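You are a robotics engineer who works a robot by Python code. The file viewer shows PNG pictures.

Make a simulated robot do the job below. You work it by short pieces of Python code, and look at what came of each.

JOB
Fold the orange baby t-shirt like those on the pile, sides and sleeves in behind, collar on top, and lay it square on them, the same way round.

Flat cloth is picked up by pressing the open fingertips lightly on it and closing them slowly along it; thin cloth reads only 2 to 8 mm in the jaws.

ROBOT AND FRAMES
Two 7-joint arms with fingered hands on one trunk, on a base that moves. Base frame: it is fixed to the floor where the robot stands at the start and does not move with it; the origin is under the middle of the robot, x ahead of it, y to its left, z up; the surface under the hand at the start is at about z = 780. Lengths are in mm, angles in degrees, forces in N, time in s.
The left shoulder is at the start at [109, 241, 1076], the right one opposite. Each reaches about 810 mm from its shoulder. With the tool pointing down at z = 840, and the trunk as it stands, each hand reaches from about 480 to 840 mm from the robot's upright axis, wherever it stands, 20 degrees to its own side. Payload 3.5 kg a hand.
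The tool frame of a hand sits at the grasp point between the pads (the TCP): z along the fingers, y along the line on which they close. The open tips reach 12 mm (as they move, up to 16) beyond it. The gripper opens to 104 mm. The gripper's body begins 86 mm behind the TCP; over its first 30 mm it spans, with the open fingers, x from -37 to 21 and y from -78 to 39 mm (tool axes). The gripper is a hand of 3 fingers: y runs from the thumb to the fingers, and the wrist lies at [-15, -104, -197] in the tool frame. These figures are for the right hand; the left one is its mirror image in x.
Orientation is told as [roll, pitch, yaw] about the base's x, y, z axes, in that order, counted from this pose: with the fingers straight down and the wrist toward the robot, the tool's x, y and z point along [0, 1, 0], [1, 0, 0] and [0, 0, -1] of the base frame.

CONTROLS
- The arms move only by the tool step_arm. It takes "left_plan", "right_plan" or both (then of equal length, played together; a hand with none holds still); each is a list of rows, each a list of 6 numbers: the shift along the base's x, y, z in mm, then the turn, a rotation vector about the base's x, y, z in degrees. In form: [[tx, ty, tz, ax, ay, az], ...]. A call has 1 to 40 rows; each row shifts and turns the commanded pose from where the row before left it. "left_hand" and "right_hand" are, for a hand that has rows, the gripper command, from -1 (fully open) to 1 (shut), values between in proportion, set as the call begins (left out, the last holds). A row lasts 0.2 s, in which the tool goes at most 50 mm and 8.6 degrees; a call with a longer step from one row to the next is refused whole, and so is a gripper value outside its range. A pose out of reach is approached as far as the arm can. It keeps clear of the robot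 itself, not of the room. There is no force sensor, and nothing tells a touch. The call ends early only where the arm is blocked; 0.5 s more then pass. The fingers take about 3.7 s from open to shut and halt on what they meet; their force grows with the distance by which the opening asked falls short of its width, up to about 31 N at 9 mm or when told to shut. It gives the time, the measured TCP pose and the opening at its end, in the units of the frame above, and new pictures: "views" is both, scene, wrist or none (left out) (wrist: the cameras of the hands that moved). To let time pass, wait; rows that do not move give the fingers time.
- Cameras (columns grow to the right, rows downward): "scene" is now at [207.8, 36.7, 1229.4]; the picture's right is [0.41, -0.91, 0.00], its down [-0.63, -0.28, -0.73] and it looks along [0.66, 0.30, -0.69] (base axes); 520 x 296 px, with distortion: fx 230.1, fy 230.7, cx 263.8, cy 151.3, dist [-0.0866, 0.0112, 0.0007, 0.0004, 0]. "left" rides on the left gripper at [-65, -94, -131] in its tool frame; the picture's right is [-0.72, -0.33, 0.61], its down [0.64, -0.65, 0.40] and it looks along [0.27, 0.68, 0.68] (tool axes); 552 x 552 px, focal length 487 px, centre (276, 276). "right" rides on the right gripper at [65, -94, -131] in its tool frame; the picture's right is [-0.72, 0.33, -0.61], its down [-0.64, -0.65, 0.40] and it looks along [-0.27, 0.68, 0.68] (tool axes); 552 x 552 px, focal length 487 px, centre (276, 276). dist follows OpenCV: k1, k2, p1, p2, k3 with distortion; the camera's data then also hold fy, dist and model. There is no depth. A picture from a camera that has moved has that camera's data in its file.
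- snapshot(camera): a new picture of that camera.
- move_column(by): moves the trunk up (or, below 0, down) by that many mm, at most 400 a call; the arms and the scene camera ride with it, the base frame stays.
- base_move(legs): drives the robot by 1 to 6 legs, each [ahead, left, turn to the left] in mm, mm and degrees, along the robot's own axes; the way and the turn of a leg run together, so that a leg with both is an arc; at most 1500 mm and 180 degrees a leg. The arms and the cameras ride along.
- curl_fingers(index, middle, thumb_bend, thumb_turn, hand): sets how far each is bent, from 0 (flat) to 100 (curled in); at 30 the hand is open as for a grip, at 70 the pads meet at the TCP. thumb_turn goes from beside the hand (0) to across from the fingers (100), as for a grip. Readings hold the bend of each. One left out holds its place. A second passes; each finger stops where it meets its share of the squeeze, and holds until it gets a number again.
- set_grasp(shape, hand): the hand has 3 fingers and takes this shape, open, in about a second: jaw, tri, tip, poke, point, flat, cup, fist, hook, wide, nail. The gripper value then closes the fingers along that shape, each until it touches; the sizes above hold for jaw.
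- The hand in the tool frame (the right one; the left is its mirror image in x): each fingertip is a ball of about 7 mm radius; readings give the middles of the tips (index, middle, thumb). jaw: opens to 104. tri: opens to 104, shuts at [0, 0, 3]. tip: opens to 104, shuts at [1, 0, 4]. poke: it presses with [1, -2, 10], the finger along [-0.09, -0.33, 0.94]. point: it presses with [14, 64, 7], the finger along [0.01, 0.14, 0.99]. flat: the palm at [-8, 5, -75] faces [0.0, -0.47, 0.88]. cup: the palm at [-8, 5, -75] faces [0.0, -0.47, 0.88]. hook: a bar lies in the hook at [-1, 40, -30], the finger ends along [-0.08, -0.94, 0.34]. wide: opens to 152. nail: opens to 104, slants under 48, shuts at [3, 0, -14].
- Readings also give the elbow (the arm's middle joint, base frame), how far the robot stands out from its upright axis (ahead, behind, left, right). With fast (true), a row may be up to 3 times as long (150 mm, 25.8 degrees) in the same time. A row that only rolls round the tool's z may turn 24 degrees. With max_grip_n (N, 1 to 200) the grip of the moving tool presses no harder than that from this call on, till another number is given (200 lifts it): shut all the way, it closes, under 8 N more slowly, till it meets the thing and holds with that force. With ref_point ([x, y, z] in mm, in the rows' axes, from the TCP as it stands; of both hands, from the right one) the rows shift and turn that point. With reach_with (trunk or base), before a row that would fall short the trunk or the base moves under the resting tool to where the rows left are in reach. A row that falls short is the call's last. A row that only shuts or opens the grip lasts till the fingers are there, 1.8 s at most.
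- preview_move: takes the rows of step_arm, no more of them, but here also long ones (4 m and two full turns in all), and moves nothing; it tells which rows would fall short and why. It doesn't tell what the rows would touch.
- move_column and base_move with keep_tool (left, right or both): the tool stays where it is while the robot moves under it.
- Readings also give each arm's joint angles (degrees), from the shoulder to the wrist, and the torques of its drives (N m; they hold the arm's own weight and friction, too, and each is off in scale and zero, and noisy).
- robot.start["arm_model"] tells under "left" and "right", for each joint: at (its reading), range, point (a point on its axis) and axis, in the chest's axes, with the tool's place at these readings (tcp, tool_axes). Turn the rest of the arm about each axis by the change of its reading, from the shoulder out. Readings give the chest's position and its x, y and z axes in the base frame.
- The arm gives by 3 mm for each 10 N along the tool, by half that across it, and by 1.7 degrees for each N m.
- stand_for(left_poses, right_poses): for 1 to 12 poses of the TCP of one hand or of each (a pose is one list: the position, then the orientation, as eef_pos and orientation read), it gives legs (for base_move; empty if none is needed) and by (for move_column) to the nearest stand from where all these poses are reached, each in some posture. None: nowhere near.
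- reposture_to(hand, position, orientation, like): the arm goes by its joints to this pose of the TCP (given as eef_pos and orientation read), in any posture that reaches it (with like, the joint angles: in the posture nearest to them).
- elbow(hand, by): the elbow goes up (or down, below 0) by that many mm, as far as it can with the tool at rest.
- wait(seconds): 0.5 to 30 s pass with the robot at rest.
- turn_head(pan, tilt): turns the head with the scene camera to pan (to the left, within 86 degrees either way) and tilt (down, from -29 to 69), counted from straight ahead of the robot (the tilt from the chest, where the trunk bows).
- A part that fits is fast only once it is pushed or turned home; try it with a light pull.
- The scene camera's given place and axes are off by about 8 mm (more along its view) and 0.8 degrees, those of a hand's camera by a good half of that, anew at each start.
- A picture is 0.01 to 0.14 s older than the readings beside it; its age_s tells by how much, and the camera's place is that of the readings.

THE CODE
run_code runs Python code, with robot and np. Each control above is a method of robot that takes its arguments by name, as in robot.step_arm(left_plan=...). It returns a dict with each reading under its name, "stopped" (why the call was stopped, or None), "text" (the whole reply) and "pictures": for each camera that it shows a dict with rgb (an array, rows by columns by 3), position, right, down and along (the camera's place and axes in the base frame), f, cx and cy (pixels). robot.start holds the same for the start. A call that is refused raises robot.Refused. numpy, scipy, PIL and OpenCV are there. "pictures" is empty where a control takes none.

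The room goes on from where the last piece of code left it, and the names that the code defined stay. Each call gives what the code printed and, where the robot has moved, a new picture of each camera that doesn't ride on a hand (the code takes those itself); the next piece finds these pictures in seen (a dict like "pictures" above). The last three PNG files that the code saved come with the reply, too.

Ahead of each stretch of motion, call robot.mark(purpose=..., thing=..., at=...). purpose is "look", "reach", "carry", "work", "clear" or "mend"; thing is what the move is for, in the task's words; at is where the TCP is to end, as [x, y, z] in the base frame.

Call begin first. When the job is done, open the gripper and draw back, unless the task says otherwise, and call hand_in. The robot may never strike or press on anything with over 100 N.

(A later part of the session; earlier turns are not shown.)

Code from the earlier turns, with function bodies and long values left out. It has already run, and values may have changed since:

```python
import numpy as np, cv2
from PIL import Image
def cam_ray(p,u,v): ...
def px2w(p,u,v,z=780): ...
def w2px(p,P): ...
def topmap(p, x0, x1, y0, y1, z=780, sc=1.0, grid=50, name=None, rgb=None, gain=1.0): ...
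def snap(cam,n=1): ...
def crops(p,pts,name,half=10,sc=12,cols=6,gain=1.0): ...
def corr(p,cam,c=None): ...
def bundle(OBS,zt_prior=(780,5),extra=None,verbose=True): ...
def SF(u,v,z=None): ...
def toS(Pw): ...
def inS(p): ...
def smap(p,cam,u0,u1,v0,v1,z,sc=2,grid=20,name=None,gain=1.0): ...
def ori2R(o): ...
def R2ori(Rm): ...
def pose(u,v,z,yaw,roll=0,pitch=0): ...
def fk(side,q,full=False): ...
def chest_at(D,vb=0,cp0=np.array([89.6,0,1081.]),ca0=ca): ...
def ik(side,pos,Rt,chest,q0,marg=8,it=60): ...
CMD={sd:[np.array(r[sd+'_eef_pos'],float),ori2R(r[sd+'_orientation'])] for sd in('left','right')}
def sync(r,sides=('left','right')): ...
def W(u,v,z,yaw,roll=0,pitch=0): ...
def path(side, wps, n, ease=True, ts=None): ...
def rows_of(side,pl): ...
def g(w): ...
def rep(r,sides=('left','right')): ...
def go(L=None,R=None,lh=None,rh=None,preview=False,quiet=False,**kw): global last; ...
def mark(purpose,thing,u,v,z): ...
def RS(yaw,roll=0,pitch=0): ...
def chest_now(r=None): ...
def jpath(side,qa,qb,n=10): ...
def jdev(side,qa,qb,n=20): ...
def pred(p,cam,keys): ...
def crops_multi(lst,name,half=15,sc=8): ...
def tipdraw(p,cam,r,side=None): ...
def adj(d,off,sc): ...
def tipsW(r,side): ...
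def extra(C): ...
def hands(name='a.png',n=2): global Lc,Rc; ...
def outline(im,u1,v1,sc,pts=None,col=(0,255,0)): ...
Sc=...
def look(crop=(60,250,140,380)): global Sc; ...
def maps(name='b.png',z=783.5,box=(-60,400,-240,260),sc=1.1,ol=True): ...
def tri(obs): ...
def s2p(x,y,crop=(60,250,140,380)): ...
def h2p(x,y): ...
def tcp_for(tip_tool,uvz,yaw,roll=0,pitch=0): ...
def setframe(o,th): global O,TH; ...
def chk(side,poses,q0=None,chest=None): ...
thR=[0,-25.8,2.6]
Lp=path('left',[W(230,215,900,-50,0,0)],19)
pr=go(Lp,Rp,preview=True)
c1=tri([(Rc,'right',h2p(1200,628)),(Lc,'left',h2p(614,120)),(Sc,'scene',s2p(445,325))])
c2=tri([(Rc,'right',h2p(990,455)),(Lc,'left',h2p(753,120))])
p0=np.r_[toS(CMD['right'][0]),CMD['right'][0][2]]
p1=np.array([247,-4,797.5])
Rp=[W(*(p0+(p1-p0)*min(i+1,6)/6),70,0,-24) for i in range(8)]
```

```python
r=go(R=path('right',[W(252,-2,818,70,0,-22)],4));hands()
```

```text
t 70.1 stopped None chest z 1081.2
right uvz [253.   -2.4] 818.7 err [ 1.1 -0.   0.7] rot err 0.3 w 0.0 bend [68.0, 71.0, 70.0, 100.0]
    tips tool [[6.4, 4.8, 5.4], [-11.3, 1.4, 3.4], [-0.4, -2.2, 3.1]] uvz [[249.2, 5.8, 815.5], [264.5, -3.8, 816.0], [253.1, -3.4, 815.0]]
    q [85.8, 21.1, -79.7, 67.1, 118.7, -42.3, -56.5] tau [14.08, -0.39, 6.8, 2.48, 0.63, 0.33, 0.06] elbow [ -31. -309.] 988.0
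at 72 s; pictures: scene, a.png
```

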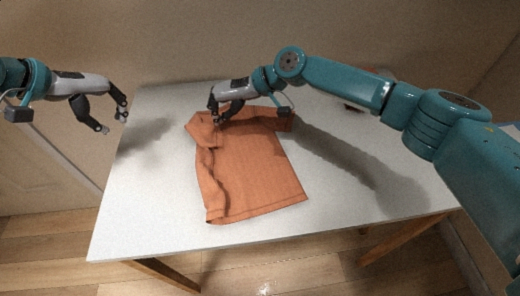

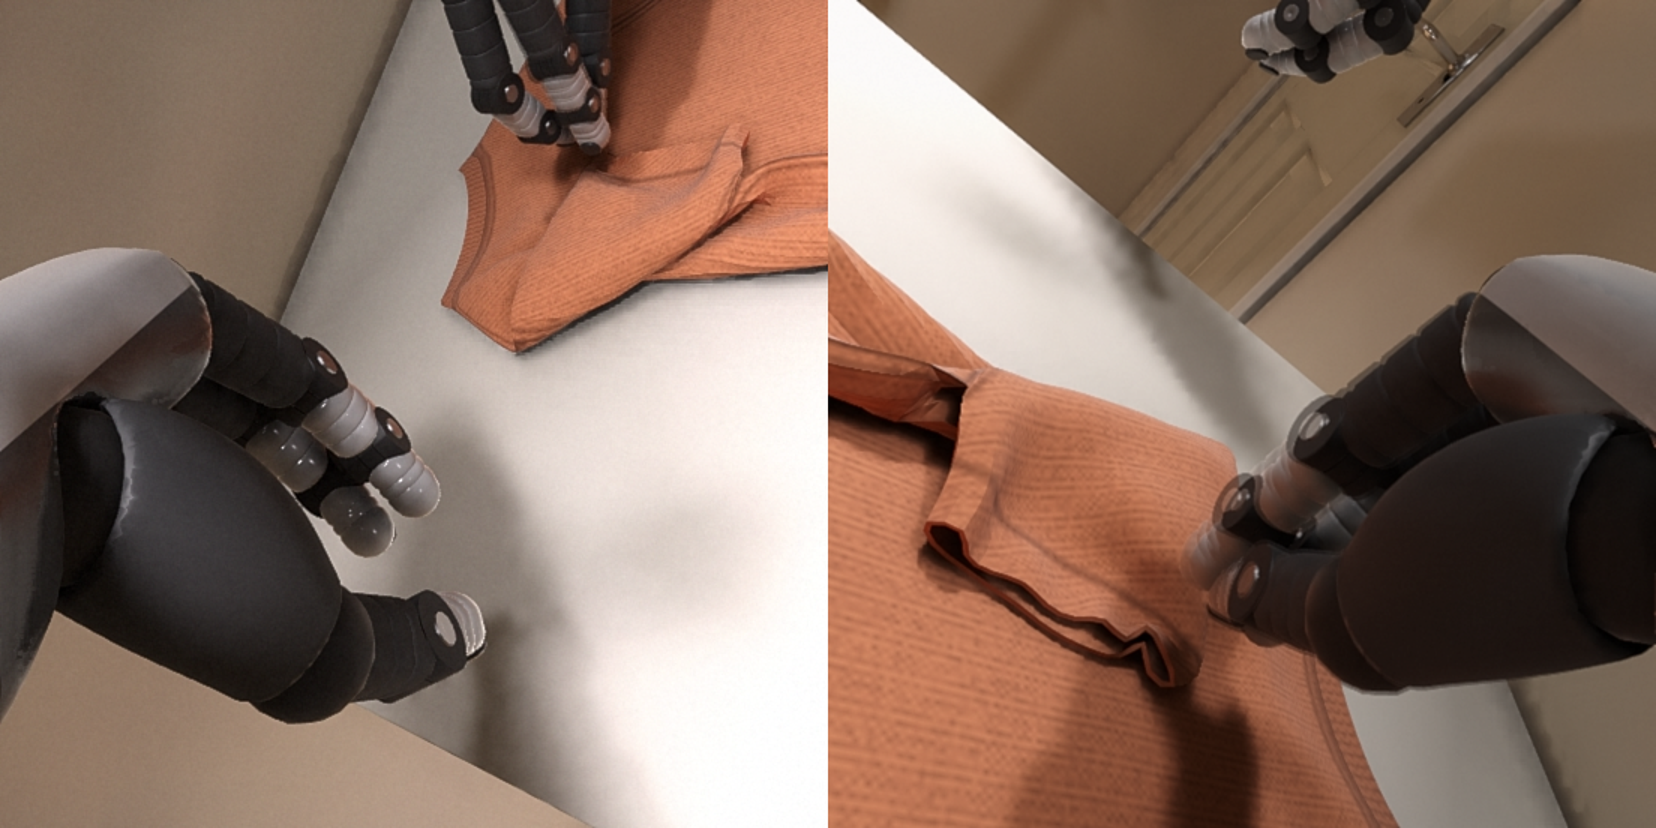

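```python
mark("mend","orange baby t-shirt, left cuff",246,0,797)
Rp=path('right',[W(248,-1,816,70,0,-8),W(246,0,800,70,0,0)],8)
r=go(R=Rp,rh=g(30))
r=go(R=[W(246,0,798,70),W(246,0,796,70)]);hands()
```

```text
t 73.9 stopped None chest z 1081.2
right uvz [ 2.462e+02 -2.000e-01] 800.8 err [ 0.2 -0.1  0.8] rot err 0.5 w 29.6 bend [58.0, 58.0, 59.0, 100.0]
    tips tool [[5.9, 22.7, 3.9], [-10.7, 21.7, 4.2], [-0.7, -23.1, 3.0]] uvz [[248.3, 23.2, 796.9], [263.5, 16.6, 796.5], [239.0, -22.2, 797.8]]
    q [97.6, 11.2, -94.1, 60.2, 109.8, -51.2, -39.1] tau [14.81, -0.61, 5.83, 0.89, 0.54, 0.32, 0.1] elbow [  -1. -262.] 1038.0
t 74.7 stopped None chest z 1081.2
right uvz [246.2  -0.7] 796.3 err [ 0.4 -0.6  0.3] rot err 0.4 w 29.6 bend [58.0, 58.0, 59.0, 100.0]
    tips tool [[5.9, 22.7, 3.9], [-10.7, 21.7, 4.2], [-0.7, -23.1, 3.0]] uvz [[248.3, 22.6, 792.4], [263.6, 16.0, 792.0], [239.0, -22.7, 793.3]]
    q [97.0, 11.2, -94.1, 59.9, 109.6, -51.0, -39.5] tau [14.12, -0.29, 6.66, 1.09, 0.44, 0.43, 0.05] elbow [  -2. -261.] 1036.0
at 75 s; pictures: scene, a.png
```

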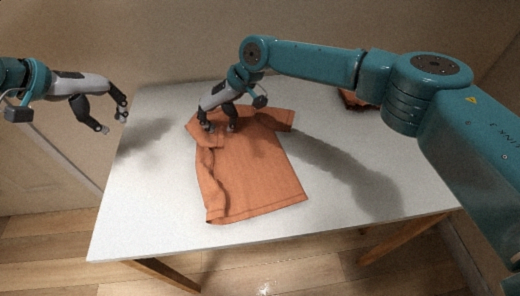

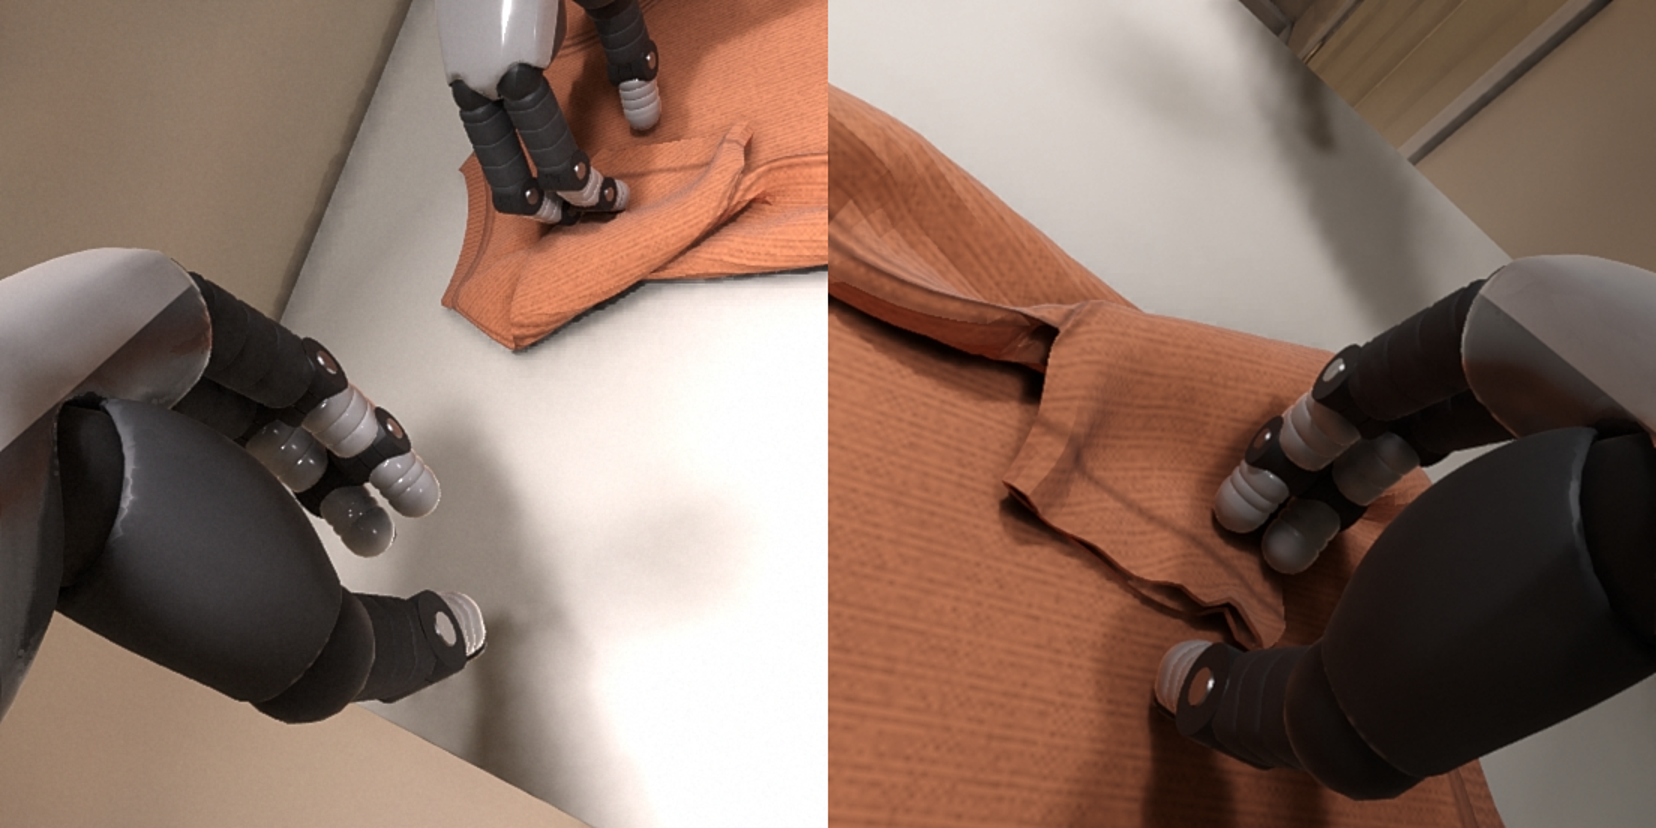

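```python
d=np.array([np.cos(np.radians(70)),np.sin(np.radians(70))])
Rp=[W(*(np.array([246,0])+d*min(i+1,5)*2.8),794.5,70,0,-2) for i in range(8)]
r=go(R=Rp,rh=1);hands('c.png')
r=go(R=path('right',[W(253,16,815,70,0,-2)],4));hands()
```

```text
t 76.8 stopped None chest z 1081.2
right uvz [250.8  12.8] 795.3 err [ 0.2 -0.3  0.8] rot err 0.3 w 0.0 bend [70.0, 71.0, 70.0, 100.0]
    tips tool [[7.7, 2.3, 3.9], [-11.1, 1.4, 4.1], [-0.1, -9.5, 4.5]] uvz [[244.4, 17.7, 791.5], [261.8, 10.5, 791.3], [247.8, 4.0, 790.5]]
    q [95.9, 9.7, -92.8, 58.4, 109.5, -49.5, -40.5] tau [13.86, -0.06, 5.89, 1.65, 0.25, 0.29, -0.03] elbow [  -1. -253.] 1030.0
t 80.0 stopped None chest z 1081.2
right uvz [253.9  15.4] 815.4 err [ 1.  -0.3  0.4] rot err 0.2 w 0.0 bend [70.0, 71.0, 70.0, 100.0]
    tips tool [[7.7, 2.3, 3.9], [-12.4, 1.2, 3.9], [-0.1, -9.5, 4.5]] uvz [[247.5, 20.3, 811.6], [266.0, 12.4, 811.5], [250.8, 6.6, 810.6]]
    q [97.6, 9.4, -91.8, 58.4, 109.5, -51.3, -39.3] tau [14.46, -1.06, 6.06, 0.89, 0.43, 0.3, 0.03] elbow [   0. -252.] 1040.0
at 82 s; pictures: scene, c.png, a.png
```

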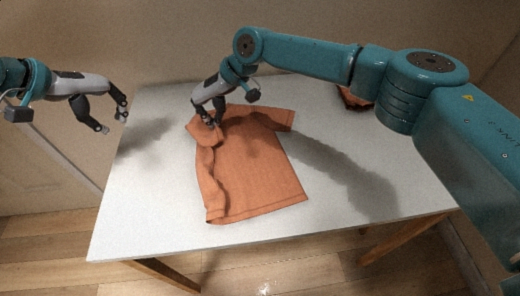

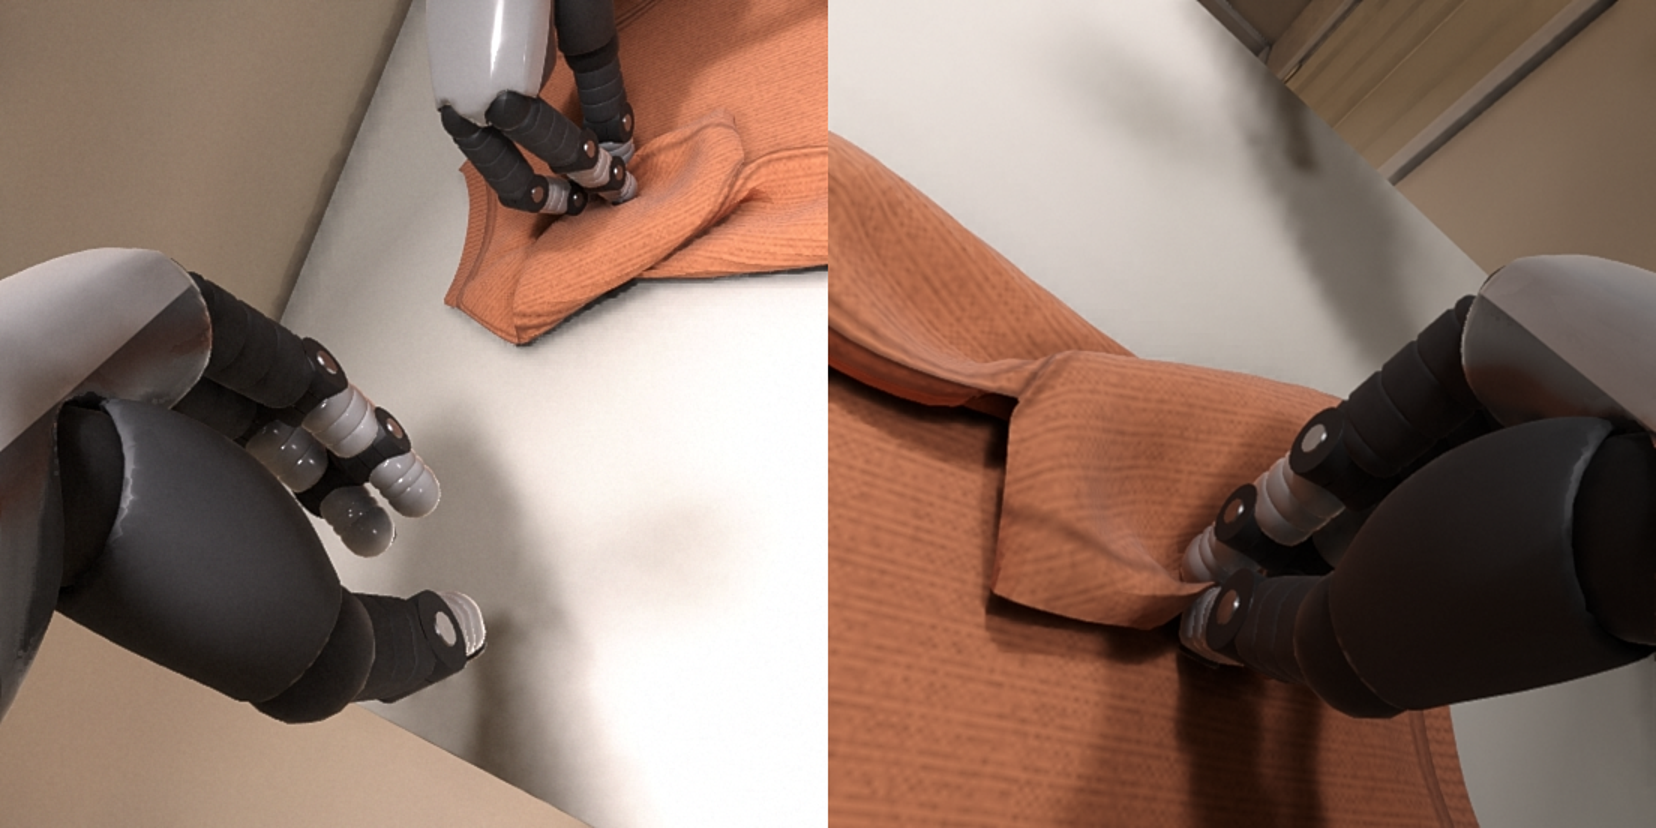

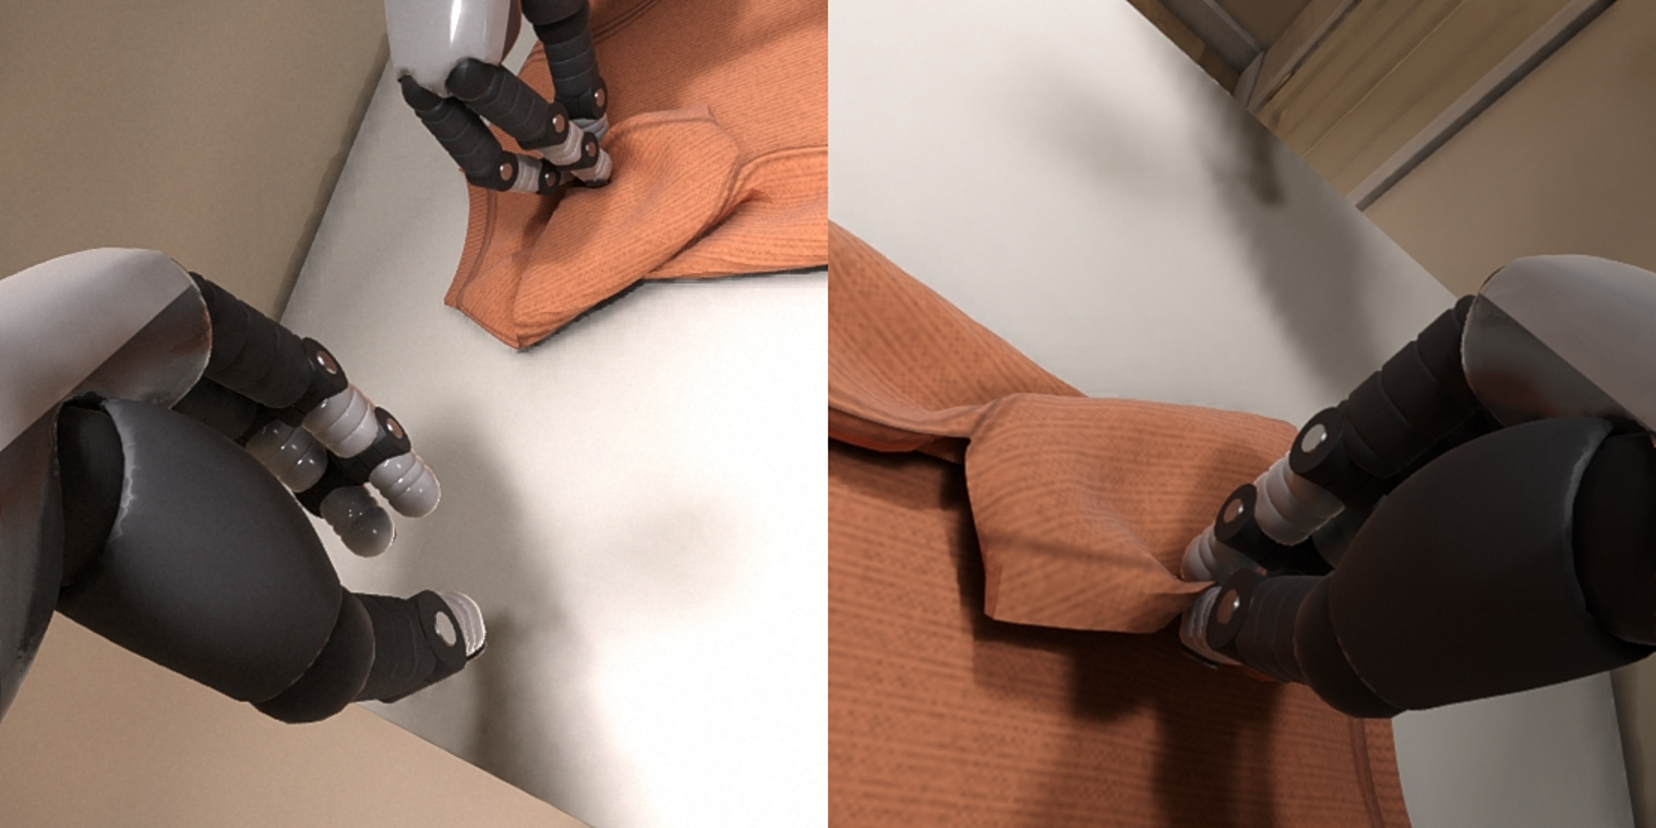

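```python
mark("mend","orange baby t-shirt, left sleeve",272,82,890)
Rp=path('right',[W(262,40,862,68,0,0),W(272,82,890,66,0,3)],8)
pr=go(R=Rp,preview=True)
if 'every row is in reach' in pr['text']:
    r=go(R=Rp);look()
```

```text
right_plan 8 max step 16.8 1.2
every row is in reach
right fingertips at the last pose, as now bent (base frame): [[670.0, 423.0, 886.0], [689.0, 421.0, 886.0], [676.0, 412.0, 886.0]]
t 84.4 stopped None chest z 1080.7
right uvz [271.8  81.4] 890.0 err [ 0.  -0.6  0. ] rot err 0.3 w 0.0 bend [70.0, 71.0, 70.0, 100.0]
    tips tool [[7.7, 2.3, 3.9], [-12.4, 1.2, 3.9], [-0.1, -9.5, 4.5]] uvz [[265.6, 86.5, 886.0], [283.5, 77.3, 886.0], [268.0, 72.5, 886.0]]
    q [106.9, -8.7, -91.6, 37.7, 111.0, -61.3, -33.2] tau [14.63, 0.76, 4.77, 0.51, 0.34, 0.49, 0.05] elbow [   9. -157.] 1087.0
at 86 s; pictures: scene, a.png, b.png
```

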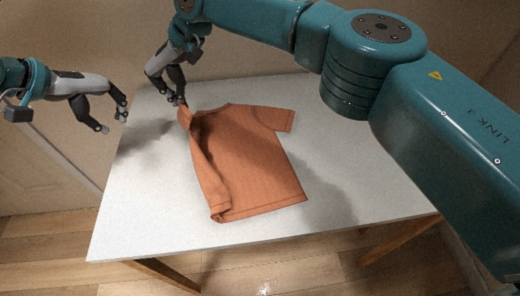

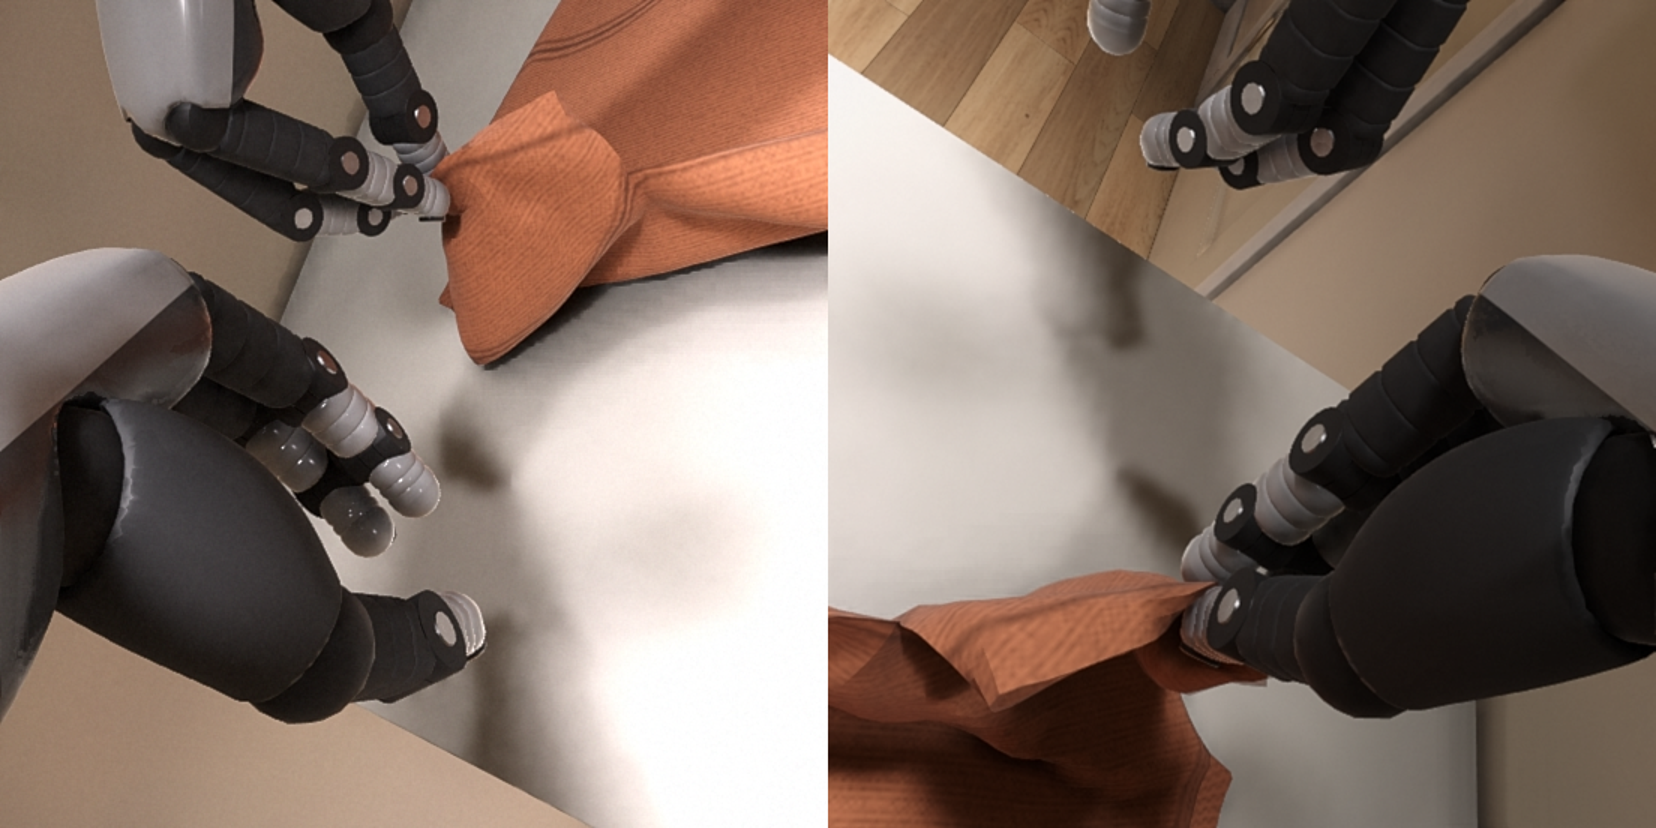

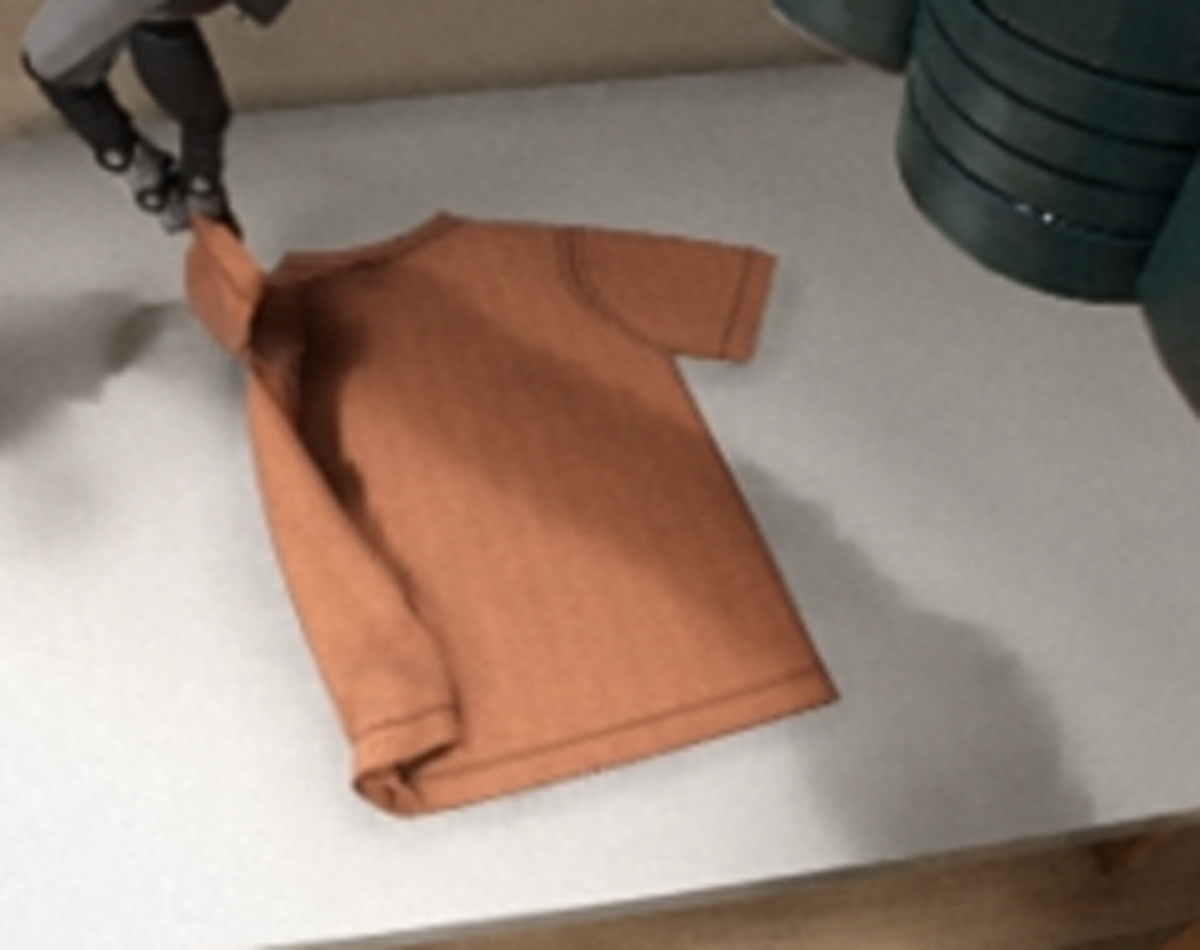

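```python
mark("work","orange baby t-shirt, fold left sleeve in",264,-42,808)
Rp=path('right',[W(270,35,888,68,0,-8),W(267,-15,856,70,0,-18),W(264,-42,808,70,0,-25)],11)
r=go(R=Rp);look()
def cmap(z=788,name='c.png',box=(-40,400,-230,130),sc=2):
    im=smap(Sc,'scene',*box,z,sc=sc,grid=50);outline(im,box[1],box[3],sc,[(0,73),(340,73),(340,-73),(0,-73)],(255,255,255));Image.fromarray(im).save(name)
cmap()
```

```text
t 89.2 stopped None chest z 1081.2
right uvz [264.6 -42.7] 807.7 err [ 0.8 -0.4 -0.3] rot err 0.3 w 0.0 bend [70.0, 71.0, 70.0, 100.0]
    tips tool [[7.7, 2.3, 3.9], [-12.4, 1.2, 3.9], [-0.1, -9.5, 4.5]] uvz [[258.6, -36.6, 805.1], [277.2, -44.3, 804.7], [262.5, -49.0, 799.6]]
    q [82.2, 22.8, -74.5, 60.7, 124.6, -47.5, -68.3] tau [13.92, 0.31, 6.89, 2.72, 0.63, 0.13, -0.02] elbow [ -40. -317.] 974.0
at 89 s; pictures: scene, a.png, b.png, c.png
```

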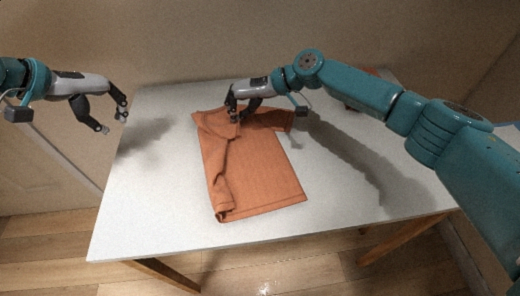

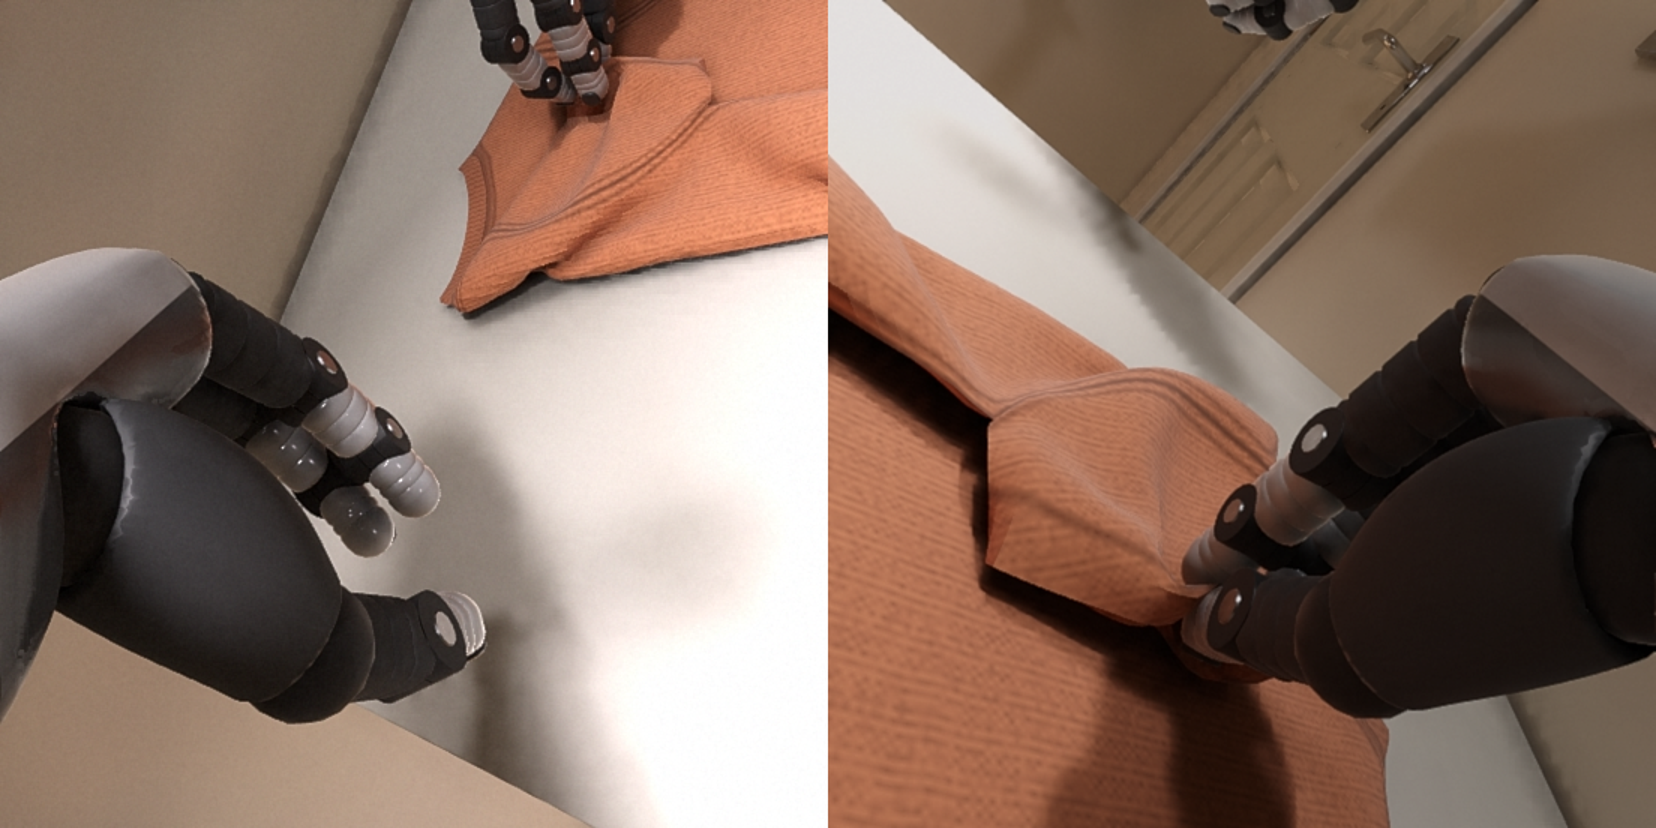

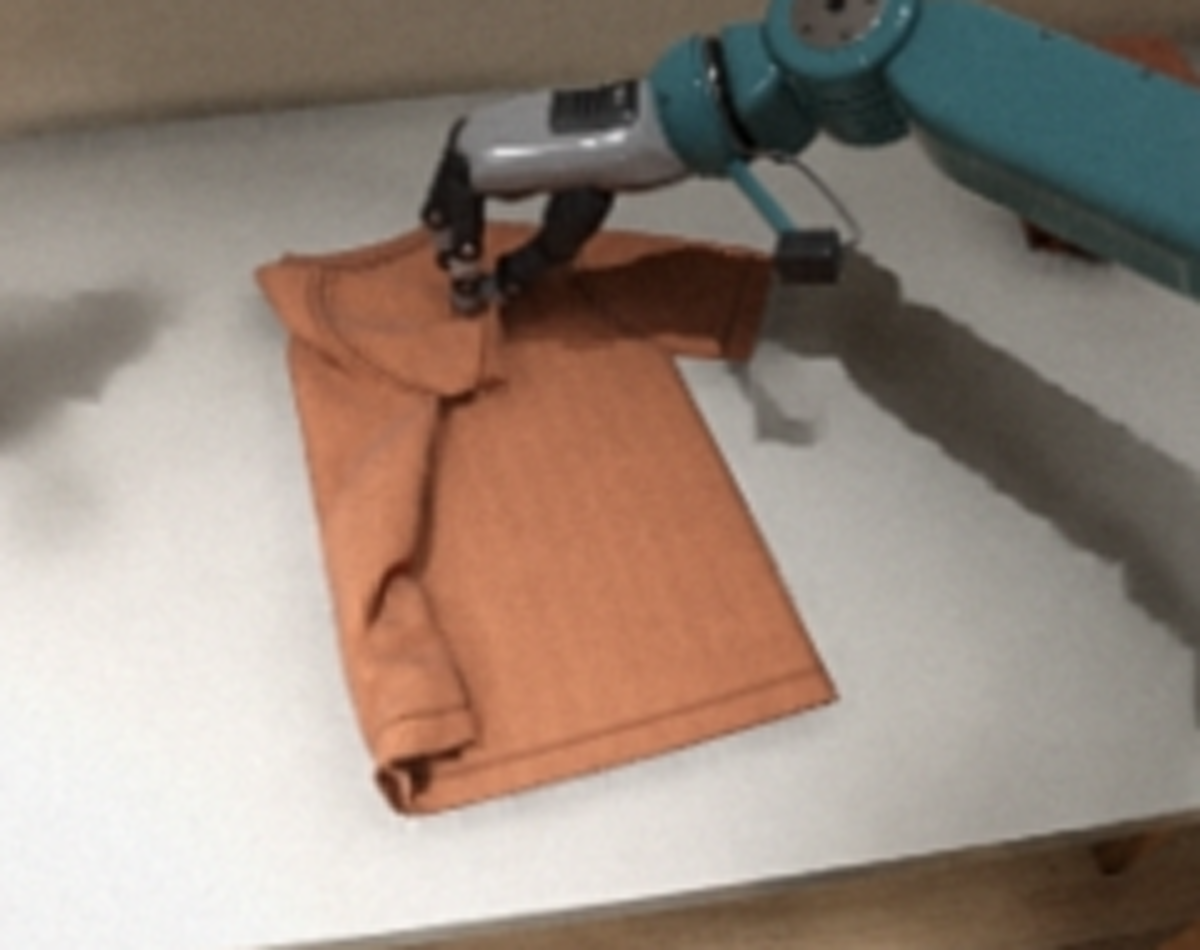

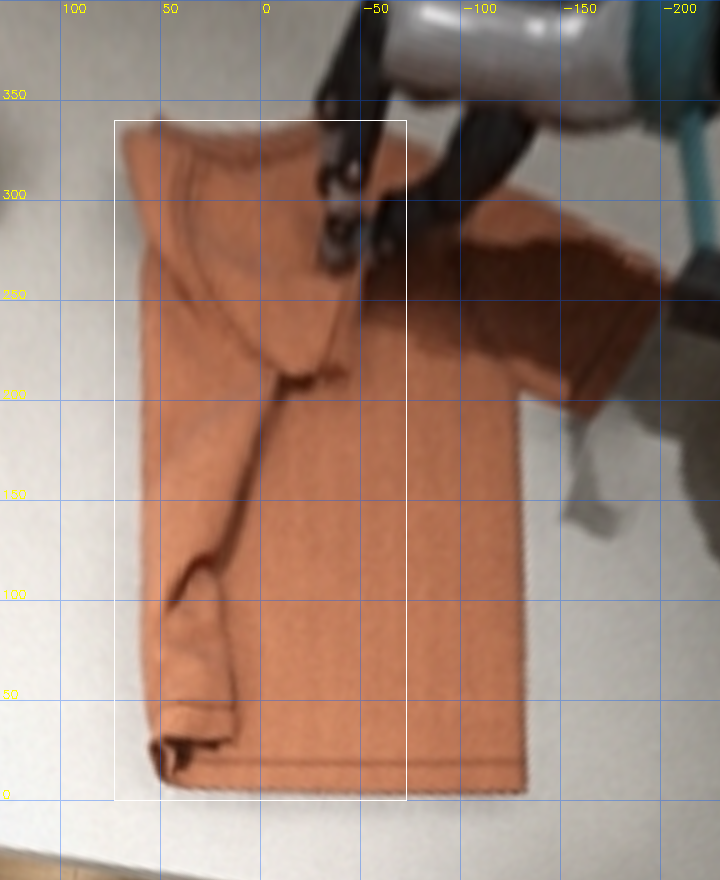

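```python
mark("work","orange baby t-shirt, fold left sleeve in",256,-20,802)
Rp=path('right',[W(256,-20,802,70,0,-20)],6)
r=go(R=Rp);look();cmap()
```

```text
t 90.6 stopped None chest z 1081.2
right uvz [256.5 -20.4] 801.9 err [ 0.6 -0.2 -0.1] rot err 0.5 w 0.0 bend [70.0, 71.0, 70.0, 100.0]
    tips tool [[7.7, 2.3, 3.9], [-12.4, 1.2, 3.9], [-0.1, -9.5, 4.5]] uvz [[250.5, -14.5, 799.0], [269.0, -22.2, 798.7], [254.1, -27.3, 794.4]]
    q [84.9, 21.4, -79.5, 64.3, 119.0, -44.2, -59.7] tau [14.28, 0.69, 6.47, 2.65, 0.55, 0.29, 0.12] elbow [ -33. -310.] 984.0
at 91 s; pictures: scene, a.png, b.png, c.png
```

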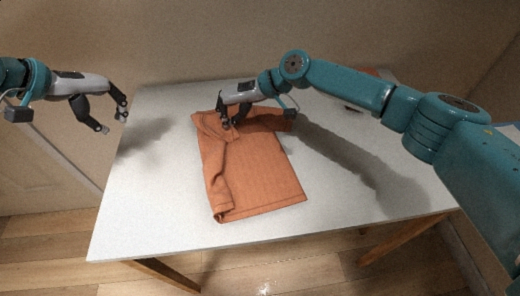

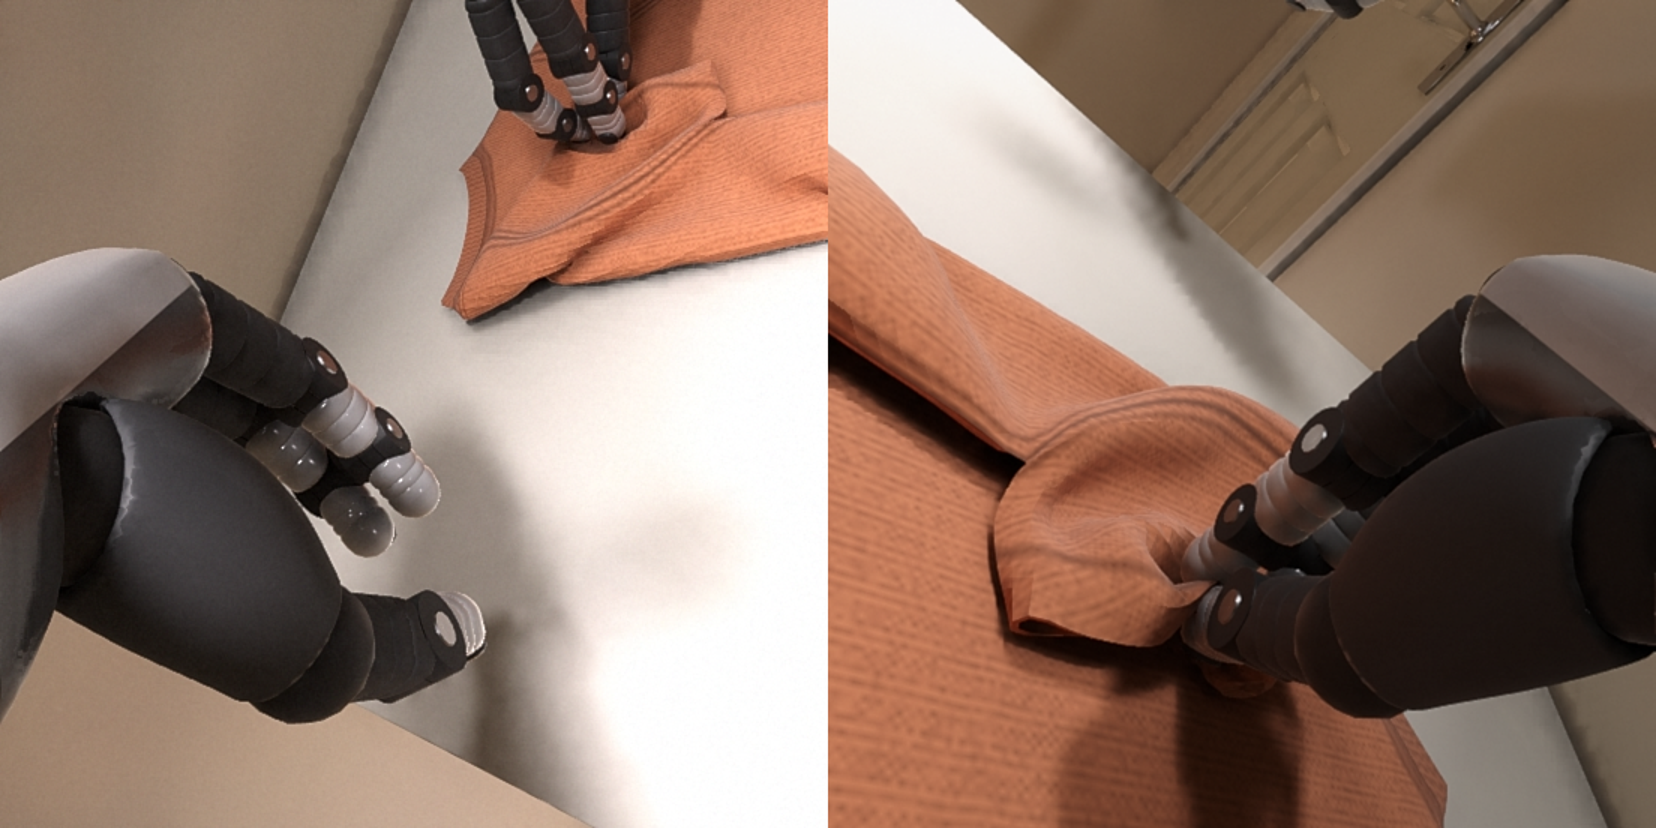

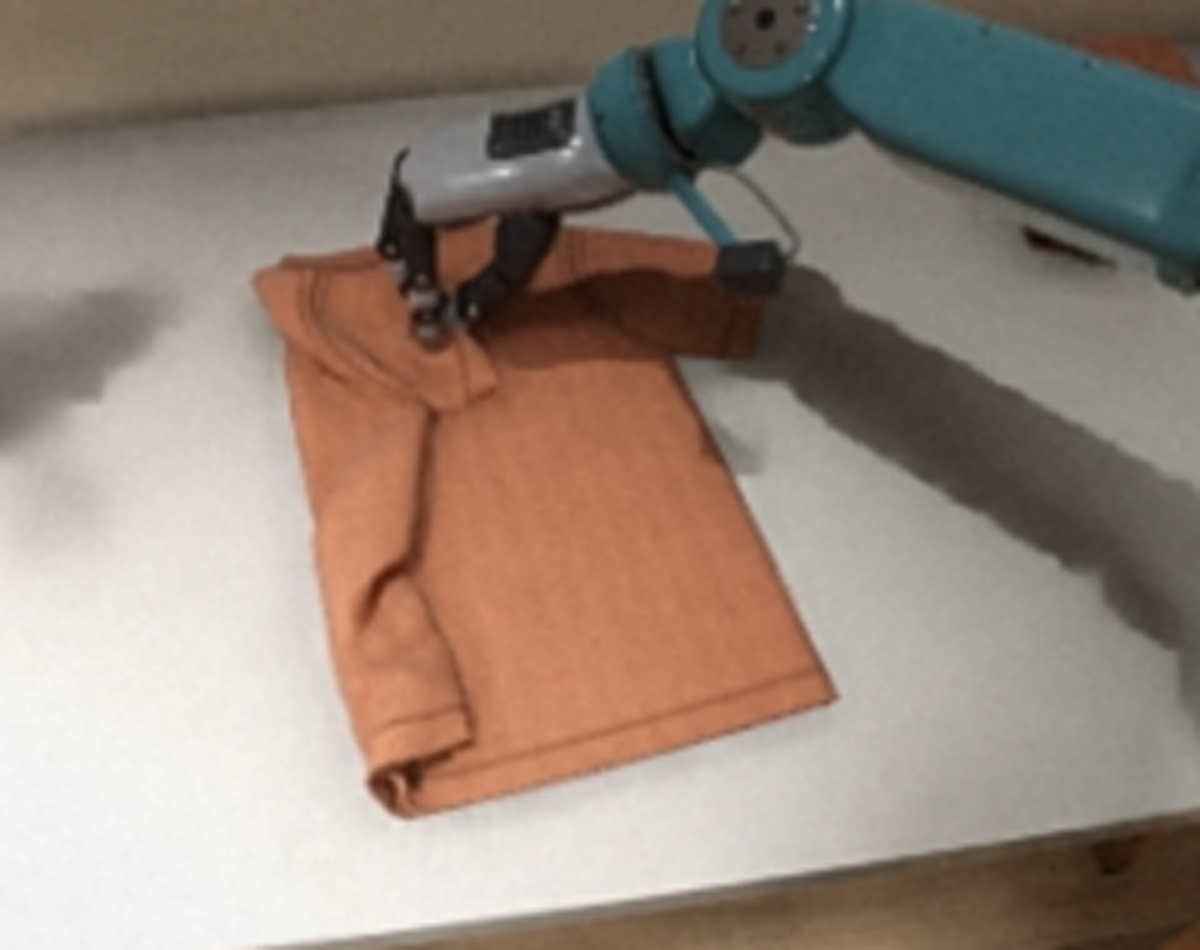

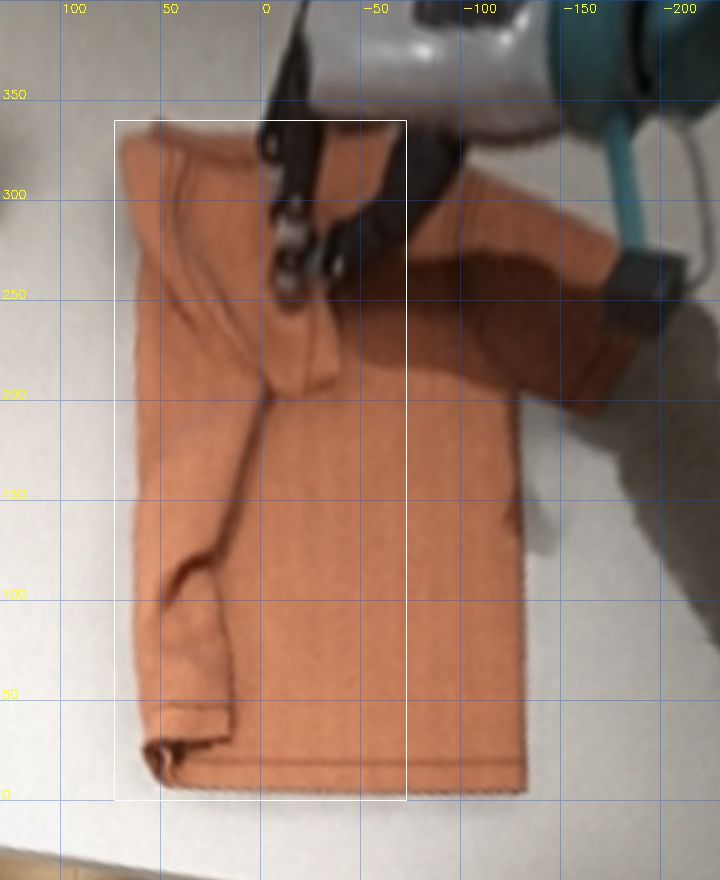

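```python
Rp=path('right',[W(252,5,842,70,0,-15),W(248,42,868,70,0,-8)],7)
r=go(R=Rp,quiet=True)
Sc=snap('scene',3);cmap(name='a.png')
Rp=path('right',[W(250,20,846,70,0,-14),W(255,-18,808,70,0,-22)],8)
r=go(R=Rp);Sc=snap('scene',3);cmap()
```

```text
t 95.9 stopped None chest z 1080.6
right uvz [255.1 -18.7] 808.0 err [ 0.4 -0.6  0. ] rot err 0.4 w 0.0 bend [70.0, 71.0, 70.0, 100.0]
    tips tool [[7.7, 2.3, 3.9], [-12.4, 1.2, 3.9], [0.0, -9.4, 4.0]] uvz [[249.1, -12.6, 805.3], [267.7, -20.4, 804.8], [252.7, -25.4, 800.7]]
    q [84.8, 22.2, -79.3, 65.4, 121.0, -43.4, -60.4] tau [14.51, 0.63, 6.5, 2.48, 0.43, 0.41, 0.04] elbow [ -35. -314.] 983.0
at 96 s; pictures: scene, a.png, c.png
```

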